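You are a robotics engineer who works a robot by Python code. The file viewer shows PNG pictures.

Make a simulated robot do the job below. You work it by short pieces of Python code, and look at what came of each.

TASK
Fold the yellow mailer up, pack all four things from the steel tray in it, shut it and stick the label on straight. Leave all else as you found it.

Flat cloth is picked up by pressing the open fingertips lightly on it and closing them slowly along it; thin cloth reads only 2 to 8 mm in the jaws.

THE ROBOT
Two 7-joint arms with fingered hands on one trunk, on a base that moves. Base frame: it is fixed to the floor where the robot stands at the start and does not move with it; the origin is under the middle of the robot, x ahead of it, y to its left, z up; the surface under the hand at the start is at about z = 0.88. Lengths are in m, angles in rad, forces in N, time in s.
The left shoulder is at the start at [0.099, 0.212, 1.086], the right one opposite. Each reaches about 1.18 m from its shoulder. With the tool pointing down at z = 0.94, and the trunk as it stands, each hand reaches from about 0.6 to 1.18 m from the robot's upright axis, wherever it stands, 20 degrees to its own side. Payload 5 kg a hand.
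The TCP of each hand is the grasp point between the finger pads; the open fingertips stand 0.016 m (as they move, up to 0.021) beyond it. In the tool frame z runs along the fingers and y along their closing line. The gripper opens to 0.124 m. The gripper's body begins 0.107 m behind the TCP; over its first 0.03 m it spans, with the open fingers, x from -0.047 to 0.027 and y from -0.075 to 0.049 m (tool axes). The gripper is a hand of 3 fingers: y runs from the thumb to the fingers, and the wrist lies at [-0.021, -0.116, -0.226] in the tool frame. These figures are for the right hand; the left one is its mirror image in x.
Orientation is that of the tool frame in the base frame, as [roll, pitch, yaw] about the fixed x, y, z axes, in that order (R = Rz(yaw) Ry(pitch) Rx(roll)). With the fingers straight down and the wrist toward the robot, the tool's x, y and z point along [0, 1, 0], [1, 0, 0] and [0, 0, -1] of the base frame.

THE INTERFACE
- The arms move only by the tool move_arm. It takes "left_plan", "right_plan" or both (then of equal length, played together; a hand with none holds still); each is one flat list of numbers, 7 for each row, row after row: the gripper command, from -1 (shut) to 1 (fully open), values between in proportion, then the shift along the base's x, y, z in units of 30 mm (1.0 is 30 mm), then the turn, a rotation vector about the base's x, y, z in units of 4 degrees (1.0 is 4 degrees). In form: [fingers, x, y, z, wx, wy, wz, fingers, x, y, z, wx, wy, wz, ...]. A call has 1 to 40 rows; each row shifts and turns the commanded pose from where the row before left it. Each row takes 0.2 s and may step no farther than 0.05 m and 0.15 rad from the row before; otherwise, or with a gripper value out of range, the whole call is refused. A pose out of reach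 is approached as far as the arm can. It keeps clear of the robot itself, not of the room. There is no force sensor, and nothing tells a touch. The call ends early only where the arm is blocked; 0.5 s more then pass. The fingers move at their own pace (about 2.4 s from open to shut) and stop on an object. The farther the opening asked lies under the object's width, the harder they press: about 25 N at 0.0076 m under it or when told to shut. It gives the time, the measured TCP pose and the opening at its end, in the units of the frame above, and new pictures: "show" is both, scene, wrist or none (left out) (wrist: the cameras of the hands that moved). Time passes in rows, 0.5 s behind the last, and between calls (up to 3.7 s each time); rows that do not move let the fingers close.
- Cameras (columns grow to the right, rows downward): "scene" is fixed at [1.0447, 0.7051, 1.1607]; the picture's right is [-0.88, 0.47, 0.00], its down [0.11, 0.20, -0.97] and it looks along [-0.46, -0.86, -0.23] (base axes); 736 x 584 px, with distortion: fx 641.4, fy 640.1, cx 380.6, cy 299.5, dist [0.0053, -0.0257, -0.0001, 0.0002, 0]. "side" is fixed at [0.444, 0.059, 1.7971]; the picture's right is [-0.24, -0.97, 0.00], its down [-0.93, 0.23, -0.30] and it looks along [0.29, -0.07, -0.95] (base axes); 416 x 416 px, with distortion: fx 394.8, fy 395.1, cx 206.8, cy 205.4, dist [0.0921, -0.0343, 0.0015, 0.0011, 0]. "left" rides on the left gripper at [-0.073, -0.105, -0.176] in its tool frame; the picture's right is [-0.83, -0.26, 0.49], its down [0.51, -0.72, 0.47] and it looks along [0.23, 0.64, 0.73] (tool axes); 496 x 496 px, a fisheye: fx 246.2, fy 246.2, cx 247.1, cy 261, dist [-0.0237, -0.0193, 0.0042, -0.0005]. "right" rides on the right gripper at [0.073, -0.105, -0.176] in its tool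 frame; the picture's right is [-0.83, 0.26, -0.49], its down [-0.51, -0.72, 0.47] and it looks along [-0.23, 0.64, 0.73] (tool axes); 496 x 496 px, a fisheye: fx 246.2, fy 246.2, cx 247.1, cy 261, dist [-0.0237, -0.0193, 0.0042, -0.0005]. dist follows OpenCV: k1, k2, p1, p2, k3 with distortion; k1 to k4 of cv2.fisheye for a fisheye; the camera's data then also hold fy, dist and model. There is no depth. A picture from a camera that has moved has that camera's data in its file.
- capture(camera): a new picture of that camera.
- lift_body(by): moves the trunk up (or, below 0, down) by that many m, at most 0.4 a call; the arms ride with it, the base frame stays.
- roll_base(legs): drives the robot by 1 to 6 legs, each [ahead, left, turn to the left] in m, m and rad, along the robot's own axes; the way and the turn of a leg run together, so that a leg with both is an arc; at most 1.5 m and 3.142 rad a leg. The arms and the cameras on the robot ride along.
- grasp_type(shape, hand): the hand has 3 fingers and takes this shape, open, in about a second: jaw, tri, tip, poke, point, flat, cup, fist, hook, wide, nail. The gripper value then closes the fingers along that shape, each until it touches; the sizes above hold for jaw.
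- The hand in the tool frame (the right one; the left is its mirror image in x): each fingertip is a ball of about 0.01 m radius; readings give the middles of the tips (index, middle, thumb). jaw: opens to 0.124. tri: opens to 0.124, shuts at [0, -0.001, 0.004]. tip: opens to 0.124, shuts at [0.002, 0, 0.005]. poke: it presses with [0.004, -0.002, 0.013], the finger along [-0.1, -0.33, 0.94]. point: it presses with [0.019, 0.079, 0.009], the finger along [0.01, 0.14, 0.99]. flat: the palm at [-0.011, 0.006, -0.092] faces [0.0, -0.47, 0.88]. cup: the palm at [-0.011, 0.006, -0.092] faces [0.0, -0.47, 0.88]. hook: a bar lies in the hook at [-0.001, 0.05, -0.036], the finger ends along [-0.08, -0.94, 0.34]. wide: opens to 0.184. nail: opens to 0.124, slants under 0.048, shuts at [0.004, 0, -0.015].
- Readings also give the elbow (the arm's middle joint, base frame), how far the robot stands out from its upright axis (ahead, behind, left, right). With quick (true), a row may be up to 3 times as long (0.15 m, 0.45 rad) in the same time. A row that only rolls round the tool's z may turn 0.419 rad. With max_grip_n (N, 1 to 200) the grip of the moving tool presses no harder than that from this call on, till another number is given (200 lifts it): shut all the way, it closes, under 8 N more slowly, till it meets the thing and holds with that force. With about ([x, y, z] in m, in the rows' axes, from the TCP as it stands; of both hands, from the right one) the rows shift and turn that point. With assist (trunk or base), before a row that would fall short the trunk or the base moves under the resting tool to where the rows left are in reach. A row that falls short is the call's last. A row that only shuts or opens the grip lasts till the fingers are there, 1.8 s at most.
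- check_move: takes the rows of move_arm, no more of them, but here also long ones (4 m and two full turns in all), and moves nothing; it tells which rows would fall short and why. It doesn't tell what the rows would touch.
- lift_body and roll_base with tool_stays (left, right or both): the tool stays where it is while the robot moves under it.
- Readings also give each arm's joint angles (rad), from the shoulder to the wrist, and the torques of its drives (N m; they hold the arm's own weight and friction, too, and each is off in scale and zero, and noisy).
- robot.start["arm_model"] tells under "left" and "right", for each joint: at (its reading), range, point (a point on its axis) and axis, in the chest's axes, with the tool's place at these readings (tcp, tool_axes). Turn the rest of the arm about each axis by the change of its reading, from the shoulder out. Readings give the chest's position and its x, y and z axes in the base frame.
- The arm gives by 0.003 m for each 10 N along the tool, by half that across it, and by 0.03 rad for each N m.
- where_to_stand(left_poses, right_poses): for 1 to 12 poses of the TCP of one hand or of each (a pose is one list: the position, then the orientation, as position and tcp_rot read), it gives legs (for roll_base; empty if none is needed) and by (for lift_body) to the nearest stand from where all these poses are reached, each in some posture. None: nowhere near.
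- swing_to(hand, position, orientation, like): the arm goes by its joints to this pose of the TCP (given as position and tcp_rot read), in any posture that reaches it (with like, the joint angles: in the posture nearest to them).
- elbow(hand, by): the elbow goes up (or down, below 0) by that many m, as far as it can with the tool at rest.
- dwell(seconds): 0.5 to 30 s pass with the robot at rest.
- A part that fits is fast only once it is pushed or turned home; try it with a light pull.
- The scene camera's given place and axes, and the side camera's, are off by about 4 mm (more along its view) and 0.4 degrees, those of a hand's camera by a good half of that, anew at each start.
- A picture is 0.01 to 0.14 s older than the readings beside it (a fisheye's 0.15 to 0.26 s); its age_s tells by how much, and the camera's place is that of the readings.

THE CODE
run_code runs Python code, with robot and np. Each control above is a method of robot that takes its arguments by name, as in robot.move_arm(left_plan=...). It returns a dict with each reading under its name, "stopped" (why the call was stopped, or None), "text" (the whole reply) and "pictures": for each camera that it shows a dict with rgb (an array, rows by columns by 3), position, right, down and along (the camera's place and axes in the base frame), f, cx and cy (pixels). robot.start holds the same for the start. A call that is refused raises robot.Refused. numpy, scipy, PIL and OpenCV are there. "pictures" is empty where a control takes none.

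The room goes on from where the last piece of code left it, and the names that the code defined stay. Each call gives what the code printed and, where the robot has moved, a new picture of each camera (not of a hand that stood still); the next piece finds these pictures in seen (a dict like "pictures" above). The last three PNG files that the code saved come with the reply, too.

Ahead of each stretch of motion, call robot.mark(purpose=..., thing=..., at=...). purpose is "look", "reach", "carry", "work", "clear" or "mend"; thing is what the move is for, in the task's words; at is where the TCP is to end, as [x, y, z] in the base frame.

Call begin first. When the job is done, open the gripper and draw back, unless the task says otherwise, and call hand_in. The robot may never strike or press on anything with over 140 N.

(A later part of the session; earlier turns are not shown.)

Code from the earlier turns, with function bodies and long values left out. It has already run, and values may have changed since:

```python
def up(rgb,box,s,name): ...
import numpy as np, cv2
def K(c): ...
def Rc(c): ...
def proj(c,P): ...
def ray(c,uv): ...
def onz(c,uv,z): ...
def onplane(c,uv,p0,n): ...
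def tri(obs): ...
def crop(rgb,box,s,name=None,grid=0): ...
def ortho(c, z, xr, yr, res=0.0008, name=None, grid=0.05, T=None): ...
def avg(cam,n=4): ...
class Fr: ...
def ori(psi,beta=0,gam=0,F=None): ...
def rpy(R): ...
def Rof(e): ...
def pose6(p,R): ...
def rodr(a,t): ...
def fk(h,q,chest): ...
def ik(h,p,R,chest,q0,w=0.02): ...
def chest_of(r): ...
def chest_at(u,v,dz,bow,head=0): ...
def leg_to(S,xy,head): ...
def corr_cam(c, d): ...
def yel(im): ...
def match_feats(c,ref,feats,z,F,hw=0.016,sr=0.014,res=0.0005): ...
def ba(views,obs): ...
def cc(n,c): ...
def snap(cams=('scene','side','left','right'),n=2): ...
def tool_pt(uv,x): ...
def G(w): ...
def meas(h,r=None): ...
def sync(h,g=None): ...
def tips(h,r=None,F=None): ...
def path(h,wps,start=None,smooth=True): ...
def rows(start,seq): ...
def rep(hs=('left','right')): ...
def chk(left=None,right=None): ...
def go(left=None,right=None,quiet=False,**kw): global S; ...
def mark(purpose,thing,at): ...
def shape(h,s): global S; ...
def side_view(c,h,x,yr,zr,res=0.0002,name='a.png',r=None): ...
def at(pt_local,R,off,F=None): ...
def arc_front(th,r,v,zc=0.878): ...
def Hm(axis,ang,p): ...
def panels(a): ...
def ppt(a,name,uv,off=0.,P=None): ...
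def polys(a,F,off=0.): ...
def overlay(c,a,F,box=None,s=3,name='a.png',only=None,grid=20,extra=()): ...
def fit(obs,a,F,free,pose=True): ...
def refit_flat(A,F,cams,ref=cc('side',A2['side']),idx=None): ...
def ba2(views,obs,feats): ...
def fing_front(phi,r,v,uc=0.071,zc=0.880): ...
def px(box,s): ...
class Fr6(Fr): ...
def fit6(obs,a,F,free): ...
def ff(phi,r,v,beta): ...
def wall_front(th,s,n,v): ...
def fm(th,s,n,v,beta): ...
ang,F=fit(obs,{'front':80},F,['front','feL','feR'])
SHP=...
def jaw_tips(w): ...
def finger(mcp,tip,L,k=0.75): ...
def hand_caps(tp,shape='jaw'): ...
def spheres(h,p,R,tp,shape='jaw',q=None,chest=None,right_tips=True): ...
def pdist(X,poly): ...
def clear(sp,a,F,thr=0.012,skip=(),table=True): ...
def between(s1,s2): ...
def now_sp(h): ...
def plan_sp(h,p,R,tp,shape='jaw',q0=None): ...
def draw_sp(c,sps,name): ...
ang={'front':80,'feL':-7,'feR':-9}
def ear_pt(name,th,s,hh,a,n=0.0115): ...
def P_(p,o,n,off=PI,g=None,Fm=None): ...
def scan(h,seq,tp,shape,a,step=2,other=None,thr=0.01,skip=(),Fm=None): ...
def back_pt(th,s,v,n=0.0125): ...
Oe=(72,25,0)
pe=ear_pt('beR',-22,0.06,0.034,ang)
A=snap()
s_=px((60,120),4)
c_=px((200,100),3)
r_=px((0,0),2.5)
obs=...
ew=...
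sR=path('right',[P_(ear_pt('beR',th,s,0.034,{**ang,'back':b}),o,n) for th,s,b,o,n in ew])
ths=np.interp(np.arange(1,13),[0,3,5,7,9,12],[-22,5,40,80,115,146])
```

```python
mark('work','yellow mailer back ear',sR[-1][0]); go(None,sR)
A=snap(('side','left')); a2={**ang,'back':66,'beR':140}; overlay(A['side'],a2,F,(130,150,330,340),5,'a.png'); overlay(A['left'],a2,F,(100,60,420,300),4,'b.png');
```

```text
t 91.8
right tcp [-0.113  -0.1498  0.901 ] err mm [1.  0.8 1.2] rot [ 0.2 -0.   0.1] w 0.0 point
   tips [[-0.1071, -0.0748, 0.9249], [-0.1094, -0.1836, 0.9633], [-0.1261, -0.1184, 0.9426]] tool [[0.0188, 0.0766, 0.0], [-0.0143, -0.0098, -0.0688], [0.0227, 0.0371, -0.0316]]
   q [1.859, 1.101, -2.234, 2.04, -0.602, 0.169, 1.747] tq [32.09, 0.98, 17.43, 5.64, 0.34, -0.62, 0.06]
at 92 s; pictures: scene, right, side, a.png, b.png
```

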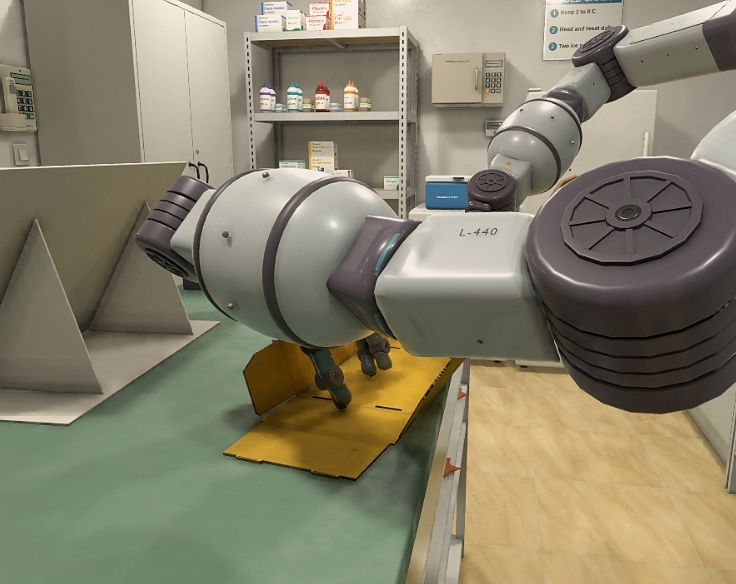

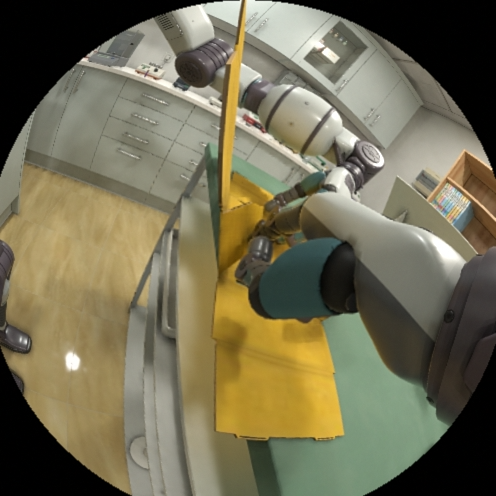

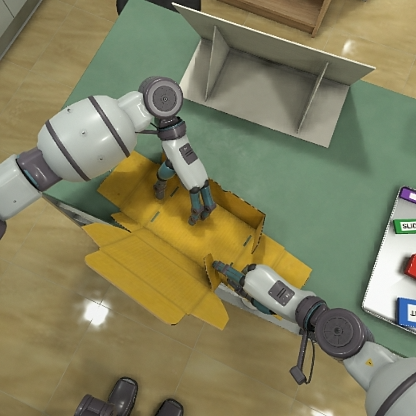

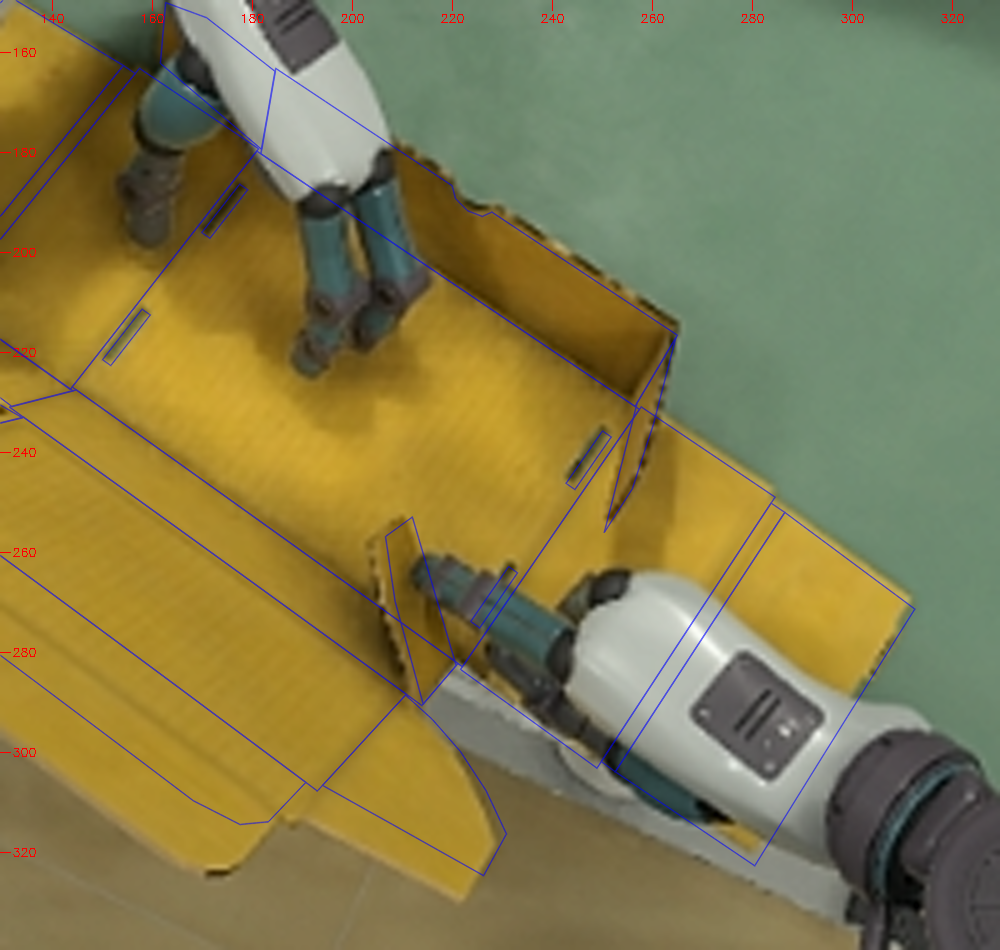

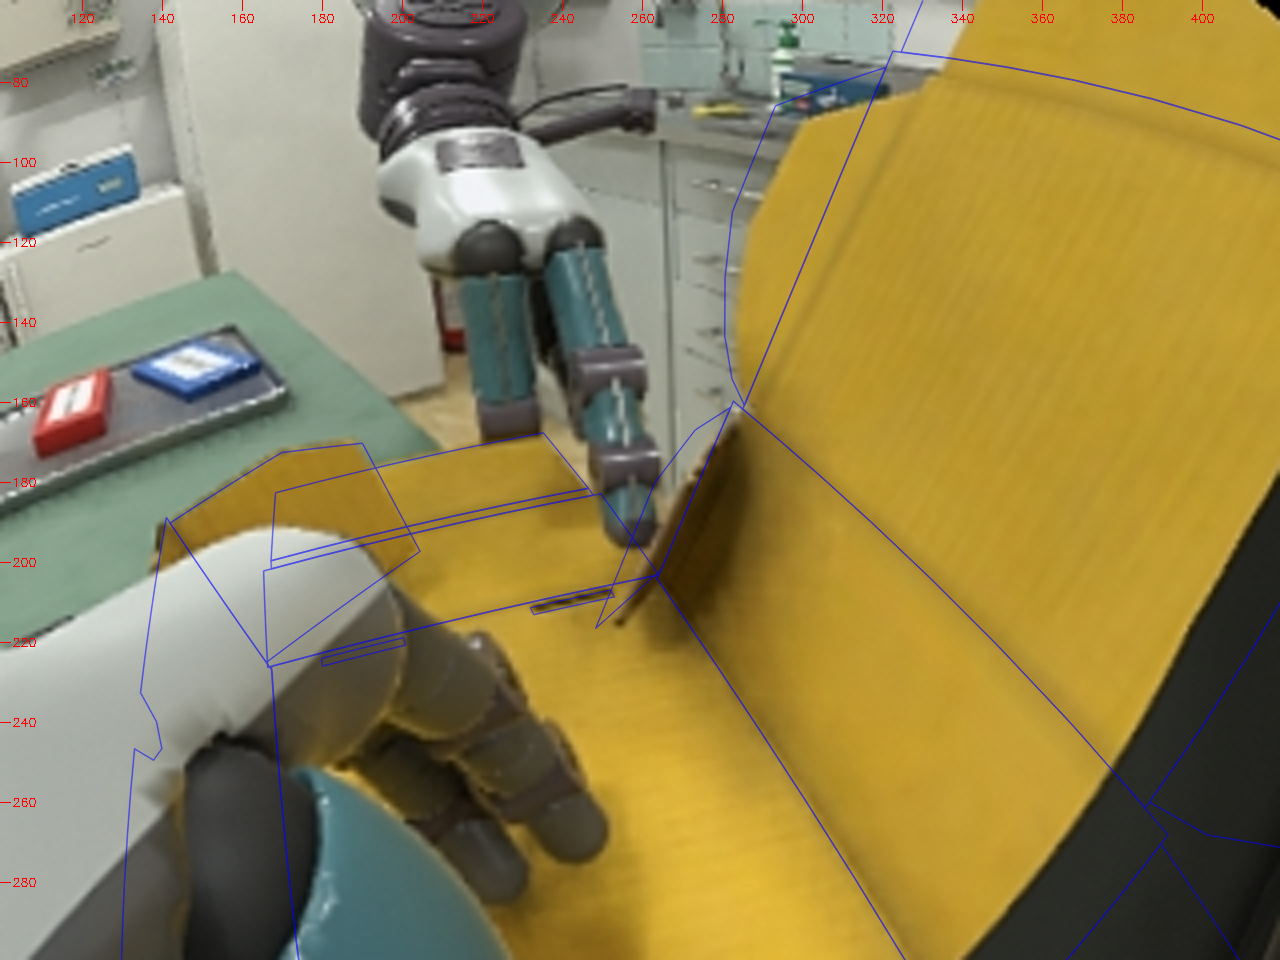

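```python
ang.update(back=66,beR=75)
sR=path('right',[P_([-0.03,-0.108,0.925],(80,18,0),3),P_([-0.035,-0.165,0.93],(74,20,0),3),P_([-0.095,-0.215,0.915],(60,38,0),4),P_([-0.105,-0.225,0.855],(48,62,0),4),P_([-0.054,-0.217,0.848],(45,72,0),3)])
scan('right',sR[4:],SHP['point'],'point',ang,step=1,thr=0.008); chk(None,sR)
```

```text
end q [ 0.57  1.02 -1.41  1.59  1.04  1.21 -0.25] elbow [-0.3556 -0.6786  1.0764]
check: every row is in reach
right fingertips at the last pose, as now bent (base frame): [[0.466, -0.082, 0.843], [0.371, -0.107, 0.783], [0.424, -0.074, 0.815]]
at 92 s; pictures: scene, side
```

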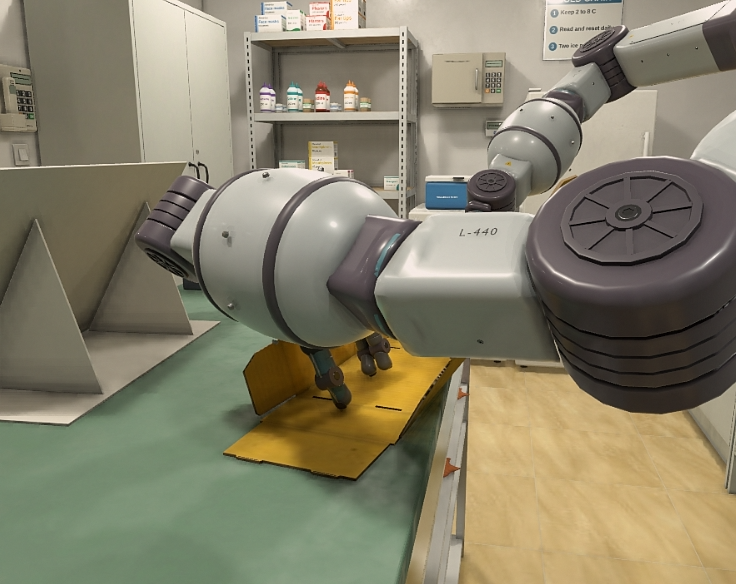

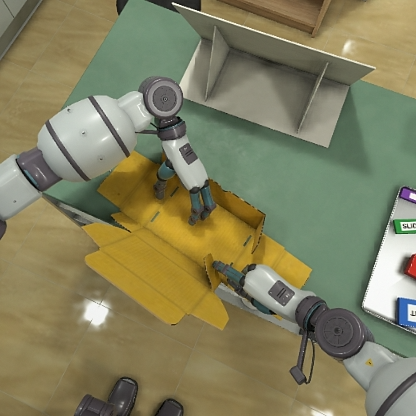

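```python
mark('reach','yellow mailer right side wall',sR[-1][0]); go(None,sR)
print(tips('right',F=F),clear(now_sp('right'),ang,F,thr=0.03))
A=snap(); overlay(A['side'],ang,F,(60,120,330,400),4,'a.png'); overlay(A['left'],ang,F,(100,60,420,300),4,'b.png');overlay(A['right'],ang,F,(100,60,420,400),3,'c.png');
```

```text
t 96.4
right tcp [-0.1408 -0.2366  0.7703] err mm [1.  0.9 0.6] rot [ 0.2 -0.1 -0.1] w 0.1191 point
   tips [[-0.1318, -0.2081, 0.8433], [-0.1898, -0.2867, 0.7819], [-0.169, -0.2283, 0.8153]] tool [[0.0188, 0.0766, 0.0], [-0.0143, -0.0098, -0.0688], [0.0227, 0.0371, -0.0316]]
   q [0.515, 1.014, -1.325, 1.597, 1.005, 1.18, -0.227] tq [18.18, 23.69, 12.45, 9.59, -0.41, 1.17, 0.03]
[[-0.0525 -0.2166  0.8433]
 [-0.0944 -0.3048  0.7819]
 [-0.0852 -0.2435  0.8153]] {'idx3/table': 9, 'idx2/iR': 12, 'idx1/iR': 12, 'idx3/iR': 15}
at 96 s; pictures: scene, right, side, a.png, b.png, c.png
```

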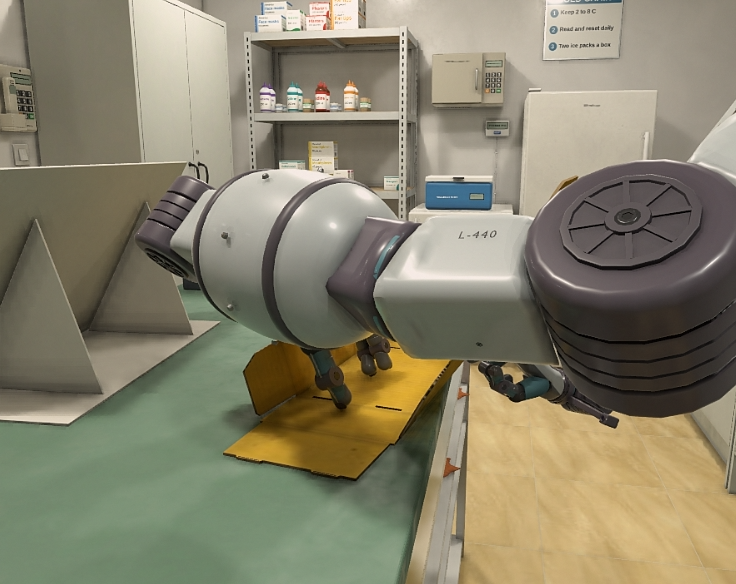

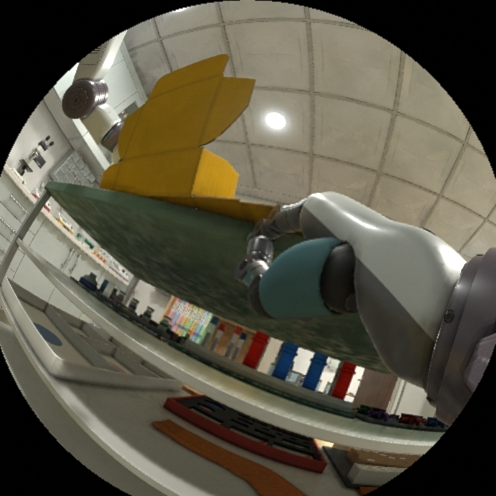

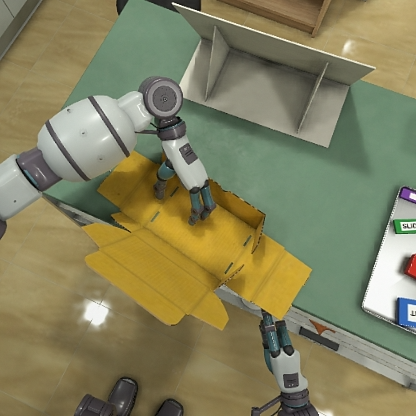

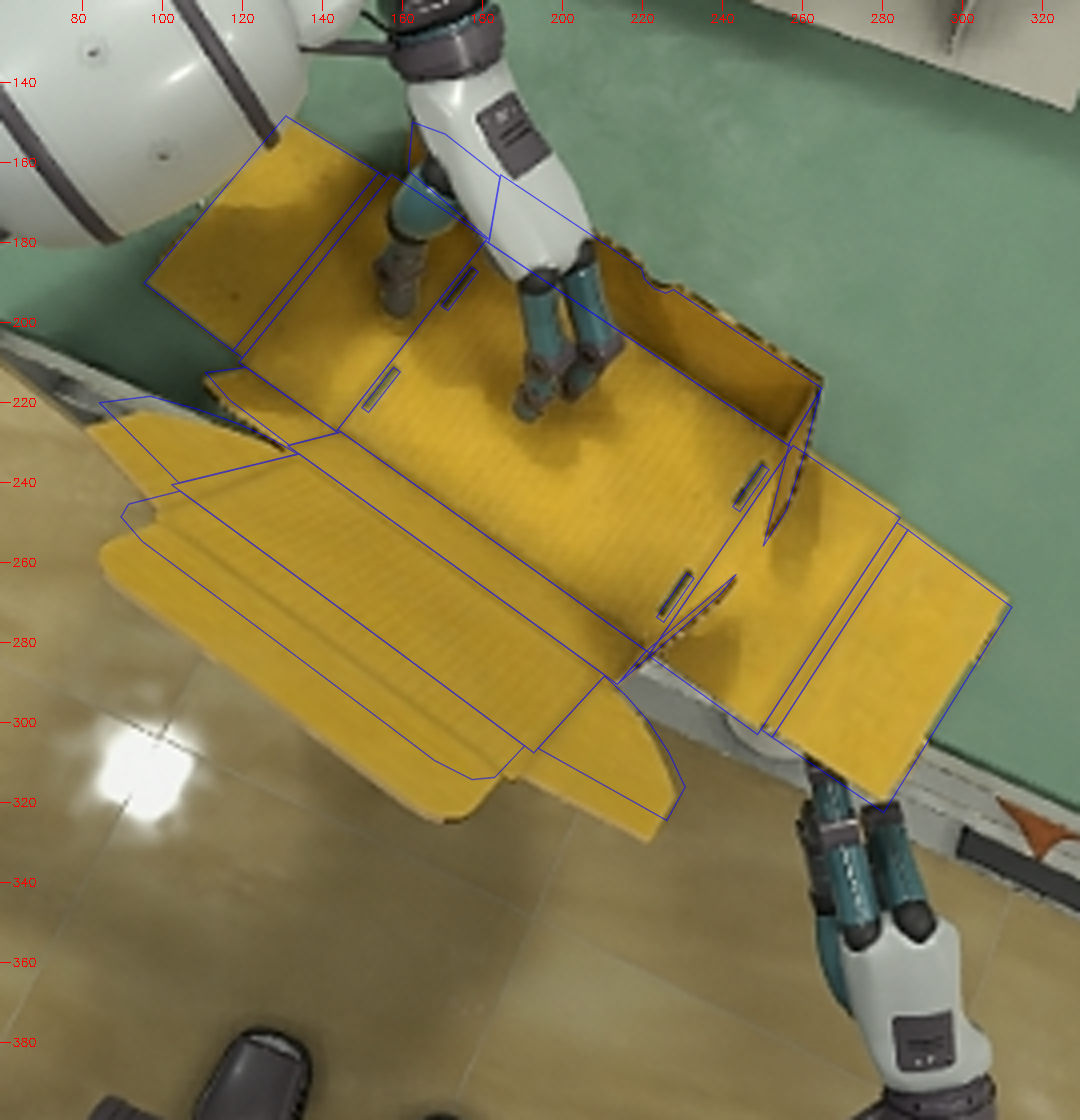

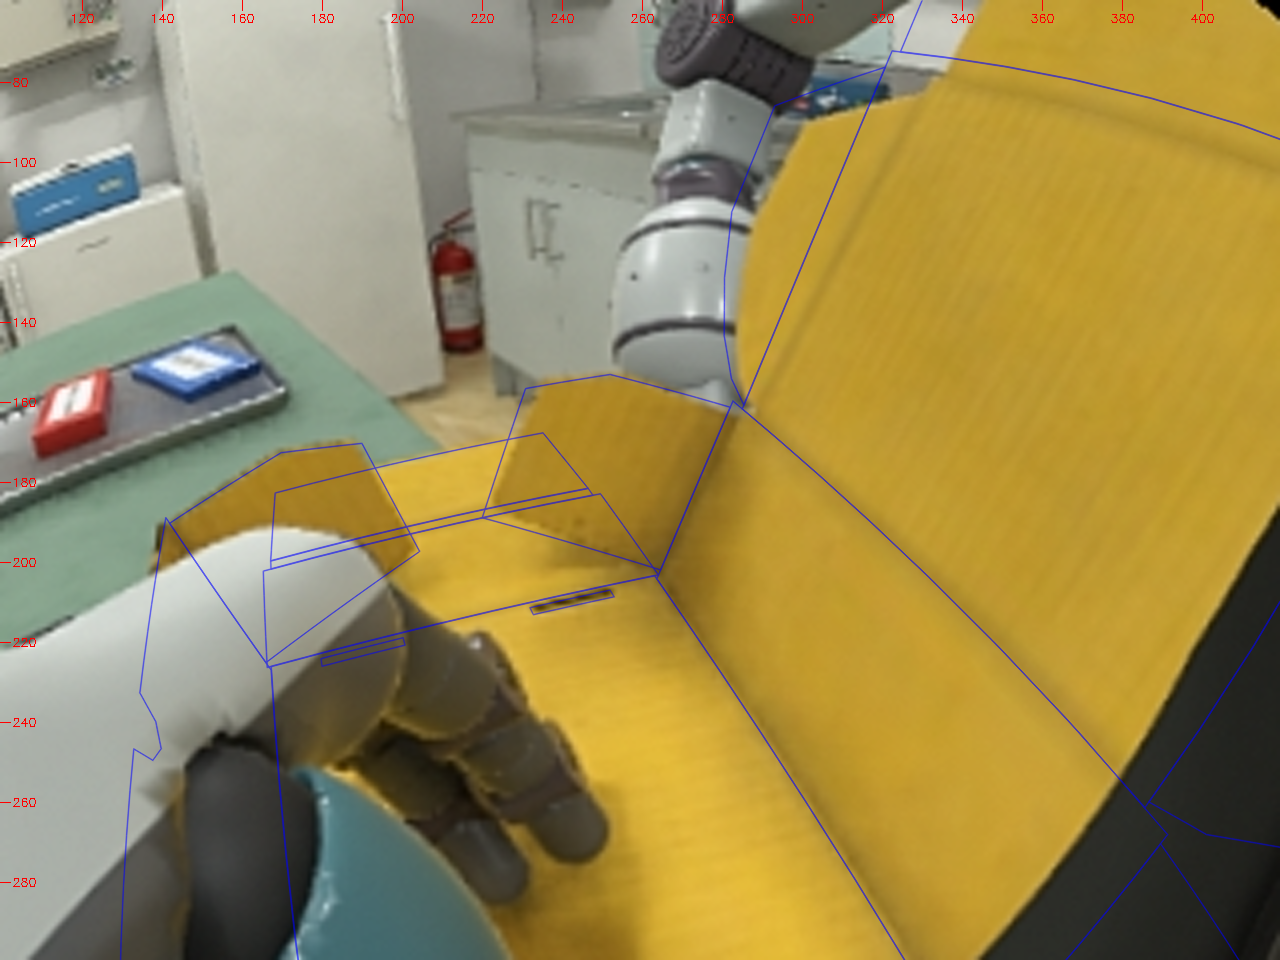

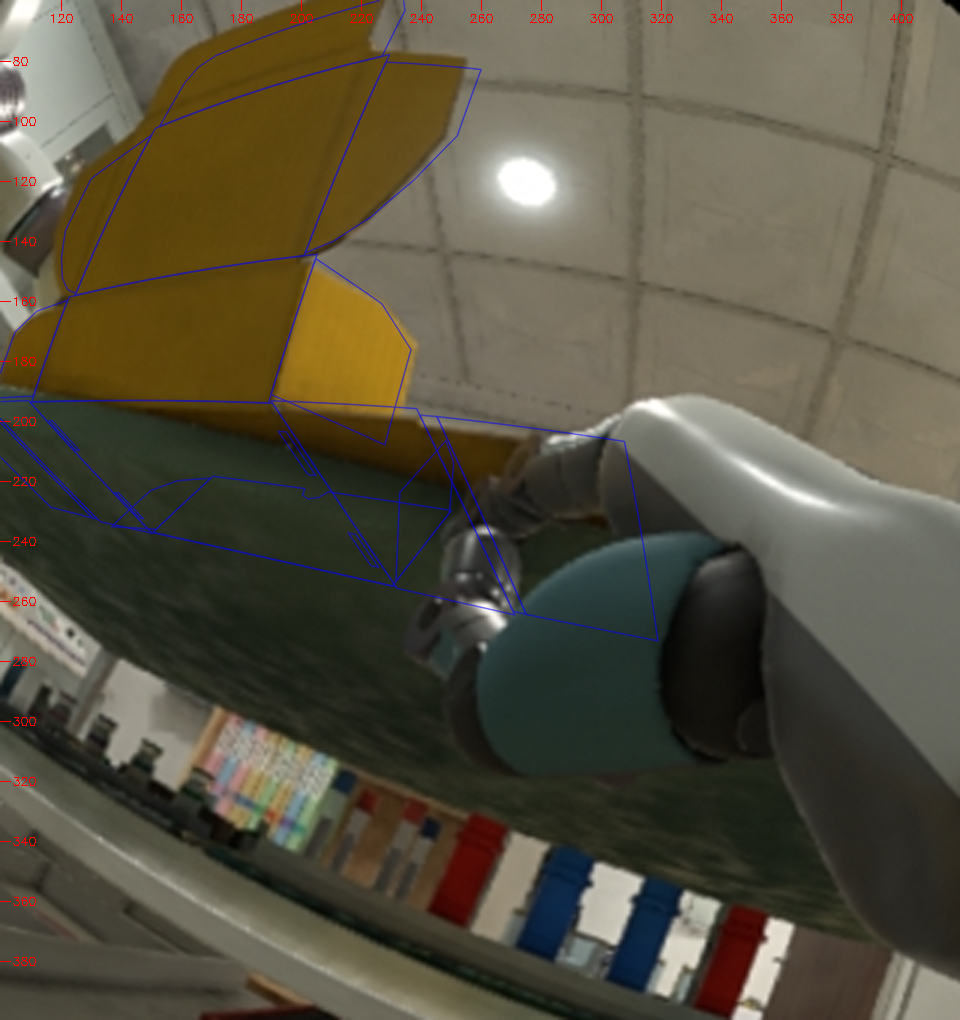

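```python
ang.update(back=63,lid=0,beR=74,front=75,feR=72)
PI=np.array([0.0188,0.0775,0.0])
def inner_pt(sd,th,dl,s,u,n=0.0125):
    sg=1 if sd=='L' else -1; return ppt({'s'+sd:th,'i'+sd:dl},'i'+sd,(u,sg*(0.1955+s)),-n)
def outer_pt(sd,th,s,u,n=0.0125):
    sg=1 if sd=='L' else -1; return ppt({'s'+sd:th},'s'+sd,(u,sg*(0.1135+s)),-n)
aw=[(0,0.02,-0.053,(45,74,0),2),(18,0.019,-0.05,(47,72,0),3),(42,0.017,-0.044,(54,66,0),3),(66,0.016,-0.036,(64,58,0),3),(90,0.015,-0.028,(74,50,0),4)]
sR=path('right',[P_(inner_pt('R',th,0.3*th,s,u),o,n) for th,s,u,o,n in aw])
ths=np.interp(np.arange(1,16),[0,2,5,8,11,15],[0,0,18,42,66,90])
scan('right',sR,SHP['point'],'point',lambda i:{**ang,'sR':ths[i],'iR':0.3*ths[i]},step=1,thr=0.006,other=now_sp('left')); chk(None,sR)
```

```text
0 {'idx2/iR': 2, 'idx3/iR': 4} 
1 {'idx2/iR': -10, 'idx3/iR': -9, 'idx1/iR': 1} 
2 {'idx2/iR': -7, 'idx3/iR': -6, 'idx1/iR': 1} 
3 {'idx2/iR': -5, 'idx3/iR': -4, 'idx1/iR': 3} 
4 {'idx2/iR': -3, 'idx3/iR': -2, 'idx1/iR': 6} 
5 {'idx2/iR': 1, 'idx3/iR': 2} 
6 {'idx3/iR': 1, 'idx2/iR': 4} 
7 {'idx3/iR': 1} 
8 {'idx3/iR': 1} 
9 {'idx3/iR': 0} 
10 {'idx3/iR': 1} 
11 {'idx3/iR': -1} 
12 {'idx3/iR': -4} 
13 {'idx3/iR': -4} 
14 {'idx3/iR': 1} 
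end q [ 1.07  1.23 -1.51  1.91  0.5   0.53  0.48] elbow [-0.2944 -0.7172  1.2079]
check: every row is in reach
right fingertips at the last pose, as now bent (base frame): [[0.558, -0.037, 0.977], [0.473, -0.111, 0.956], [0.511, -0.054, 0.967]]
at 96 s; pictures: scene, side
```

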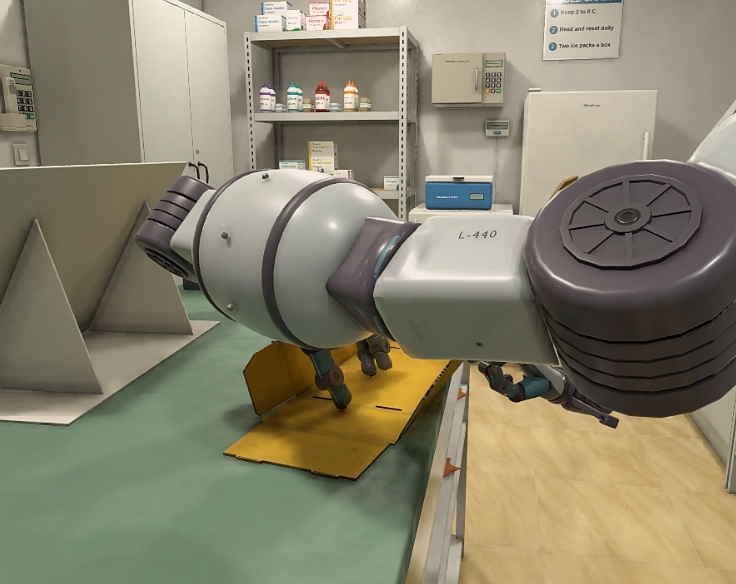

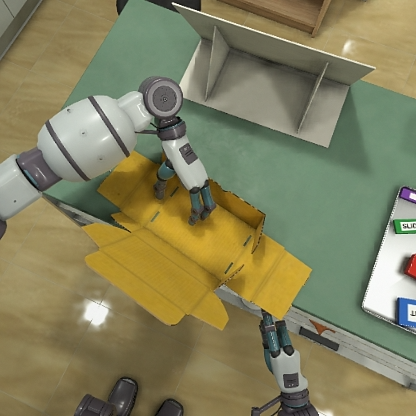

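```python
mark('work','yellow mailer right side wall',sR[-1][0]); go(None,sR); rep(('left',))
A=snap(); a2={**ang,'sR':90,'iR':27,'feR':88,'beR':88}; overlay(A['side'],a2,F,(130,150,330,340),5,'a.png'); overlay(A['left'],a2,F,(100,60,420,300),4,'b.png');overlay(A['right'],a2,F,(100,60,420,400),3,'c.png');
```

```text
t 100.0
right tcp [-0.0935 -0.1698  0.9189] err mm [ 0.8 -1.3  0.9] rot [-0.2  0.1  0.1] w 0.1191 point
   tips [[-0.0887, -0.1171, 0.9793], [-0.1074, -0.2288, 0.9558], [-0.1138, -0.1597, 0.9676]] tool [[0.0196, 0.0779, -0.0014], [-0.0143, -0.0098, -0.0688], [0.0227, 0.0371, -0.0316]]
   q [1.072, 1.23, -1.503, 1.915, 0.497, 0.529, 0.485] tq [25.9, 19.29, 18.11, 8.94, 0.55, 0.9, -0.08]
left tcp [-0.0112  0.0698  0.902 ] err mm [2.8 0.7 6.3] rot [-0.1 -0.2 -0.1] w 0.085 jaw
   tips [[-0.0327, 0.0224, 0.906], [-0.0113, 0.0171, 0.894], [-0.0042, 0.12, 0.896]] tool [[-0.0092, 0.0512, 0.0044], [0.0159, 0.0506, 0.0047], [-0.0029, -0.0508, 0.0043]]
   q [1.182, 0.414, -0.934, 1.206, 1.744, -1.747, -0.984] tq [32.94, 8.26, 9.27, 8.25, -0.87, 0.43, -0.2]
at 100 s; pictures: scene, right, side, a.png, b.png, c.png
```

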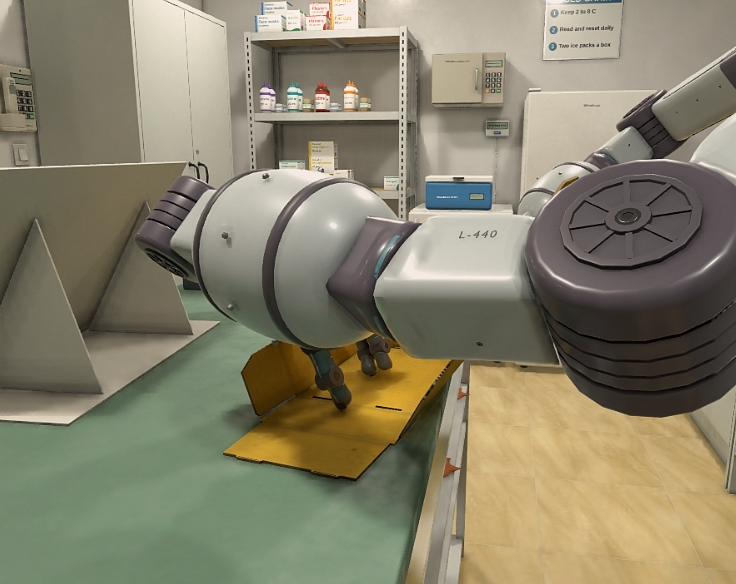

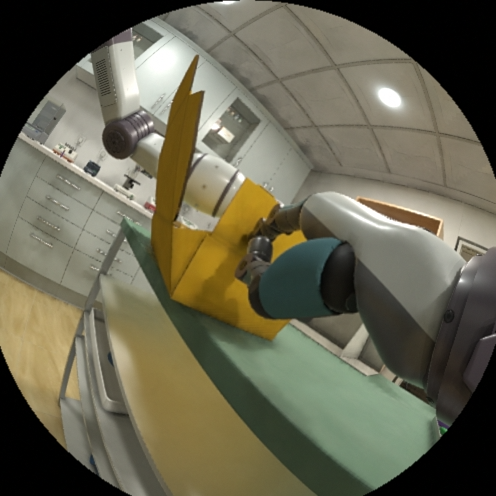

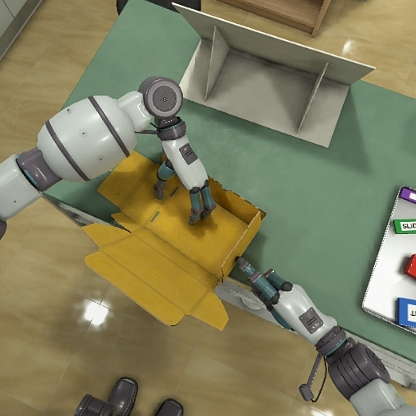

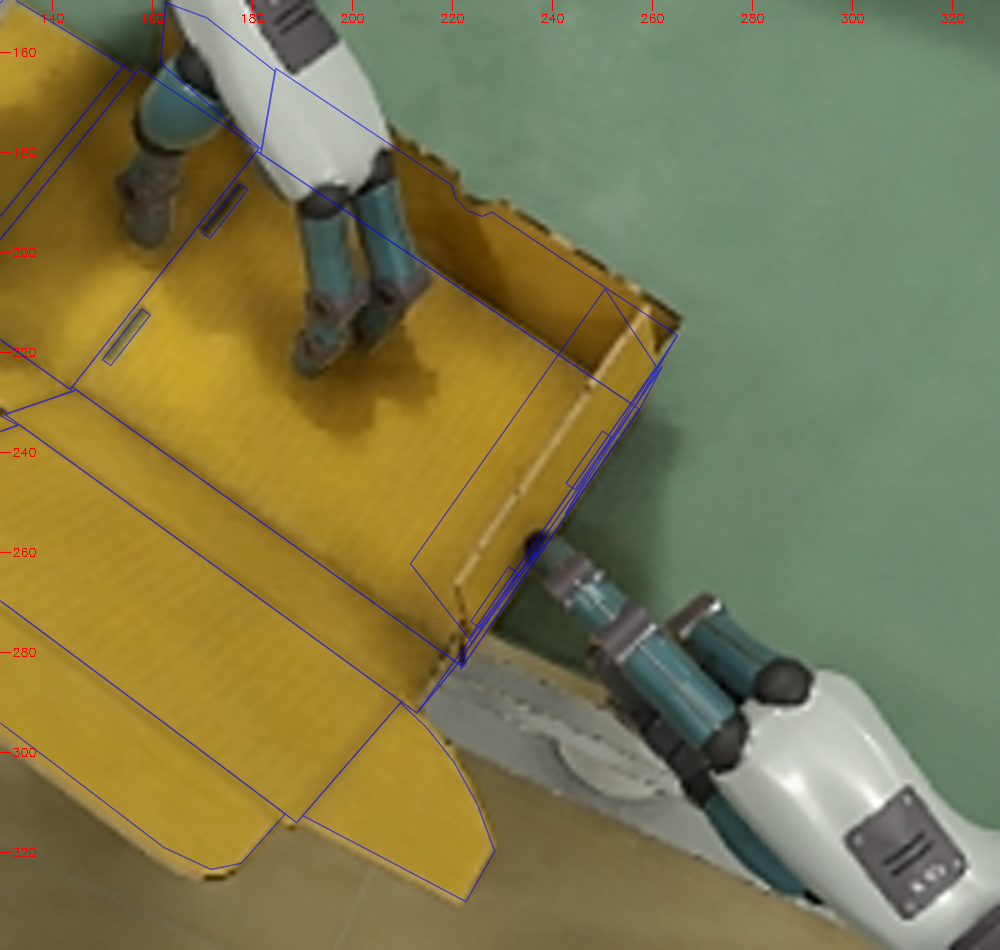

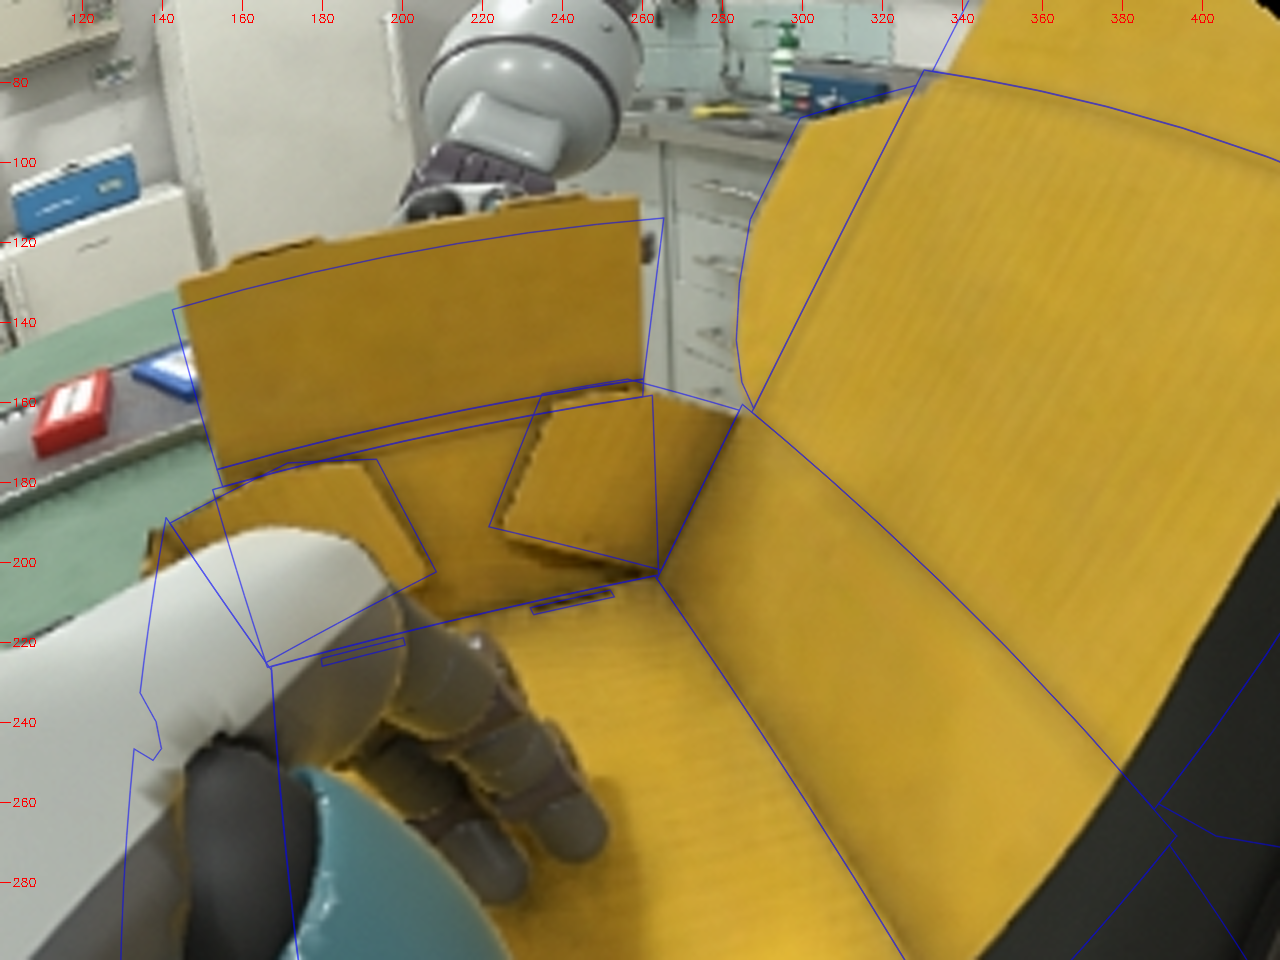

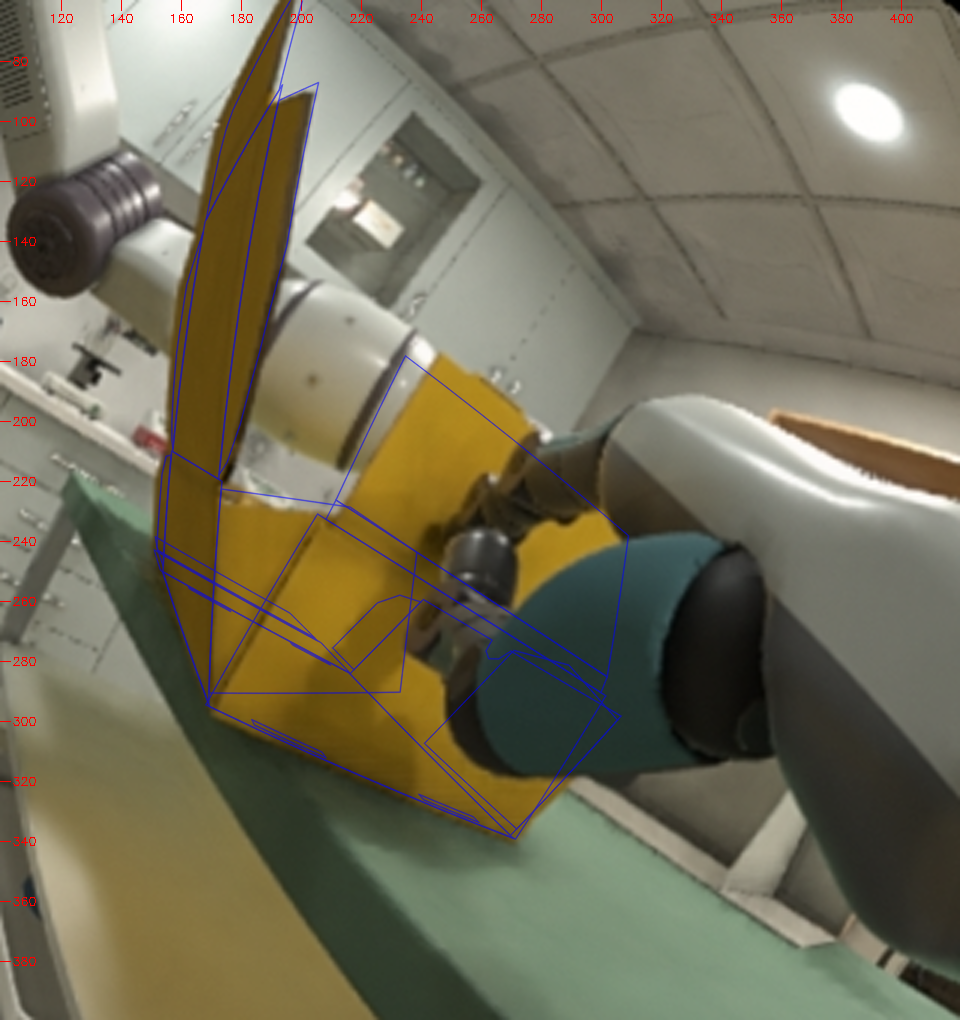

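```python
ang.update(front=71,back=62)
Rb=ori(84,50,0,F=F)
sR=path('right',[P_(inner_pt('R',91,35,0.033,-0.02),(78,42,0),3),P_(inner_pt('R',90,75,0.05,-0.012),(82,34,0),3),P_(inner_pt('R',90,75,0.05,-0.012),(82,34,0),1),P_(inner_pt('R',78,52,0.05,-0.012),(83,40,0),2),P_(inner_pt('R',55,38,0.052,-0.012),(84,46,0),3),(F([-0.005,-0.27,0.985]),Rb,None,3)])
sp,_=plan_sp('right',sR[-1][0],Rb,jaw_tips(0.124)); print(clear(sp,{**ang,'sR':45,'iR':30},F,thr=0.03))
scan('right',sR[:7],SHP['point'],'point',{**ang,'sR':90,'iR':75},step=3,thr=0.006,other=now_sp('left'))
chk(None,sR); mark('work','yellow mailer right side wall',sR[-1][0]); go(None,sR)
A=snap(); a2={**ang,'sR':47,'iR':35}; overlay(A['side'],a2,F,(130,150,330,340),5,'a.png'); overlay(A['left'],a2,F,(100,60,420,300),4,'b.png');overlay(A['right'],a2,F,(100,60,420,400),3,'c.png');
```

```text
{}
6 {'idx3/iR': 1} 
end q [ 1.63  1.13 -1.95  1.93  0.1   0.34  1.03] elbow [-0.2176 -0.6819  1.2795]
check: every row is in reach
right fingertips at the last pose, as now bent (base frame): [[0.487, -0.109, 1.045], [0.417, -0.198, 1.022], [0.444, -0.134, 1.034]]
t 103.6
right tcp [-0.0954 -0.2693  0.9858] err mm [-0.   0.3  0.8] rot [-0.1  0.   0. ] w 0.1191 point
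   tips [[-0.0989, -0.2165, 1.0452], [-0.099, -0.3299, 1.0226], [-0.1172, -0.263, 1.0345]] tool [[0.0188, 0.0773, -0.0003], [-0.0143, -0.0098, -0.0688], [0.0227, 0.0371, -0.0316]]
   q [1.419, 1.36, -1.742, 1.808, 0.215, 0.845, 0.871] tq [24.54, 13.71, 18.0, 5.07, 1.13, 0.6, 0.02]
at 104 s; pictures: scene, right, side, a.png, b.png, c.png
```

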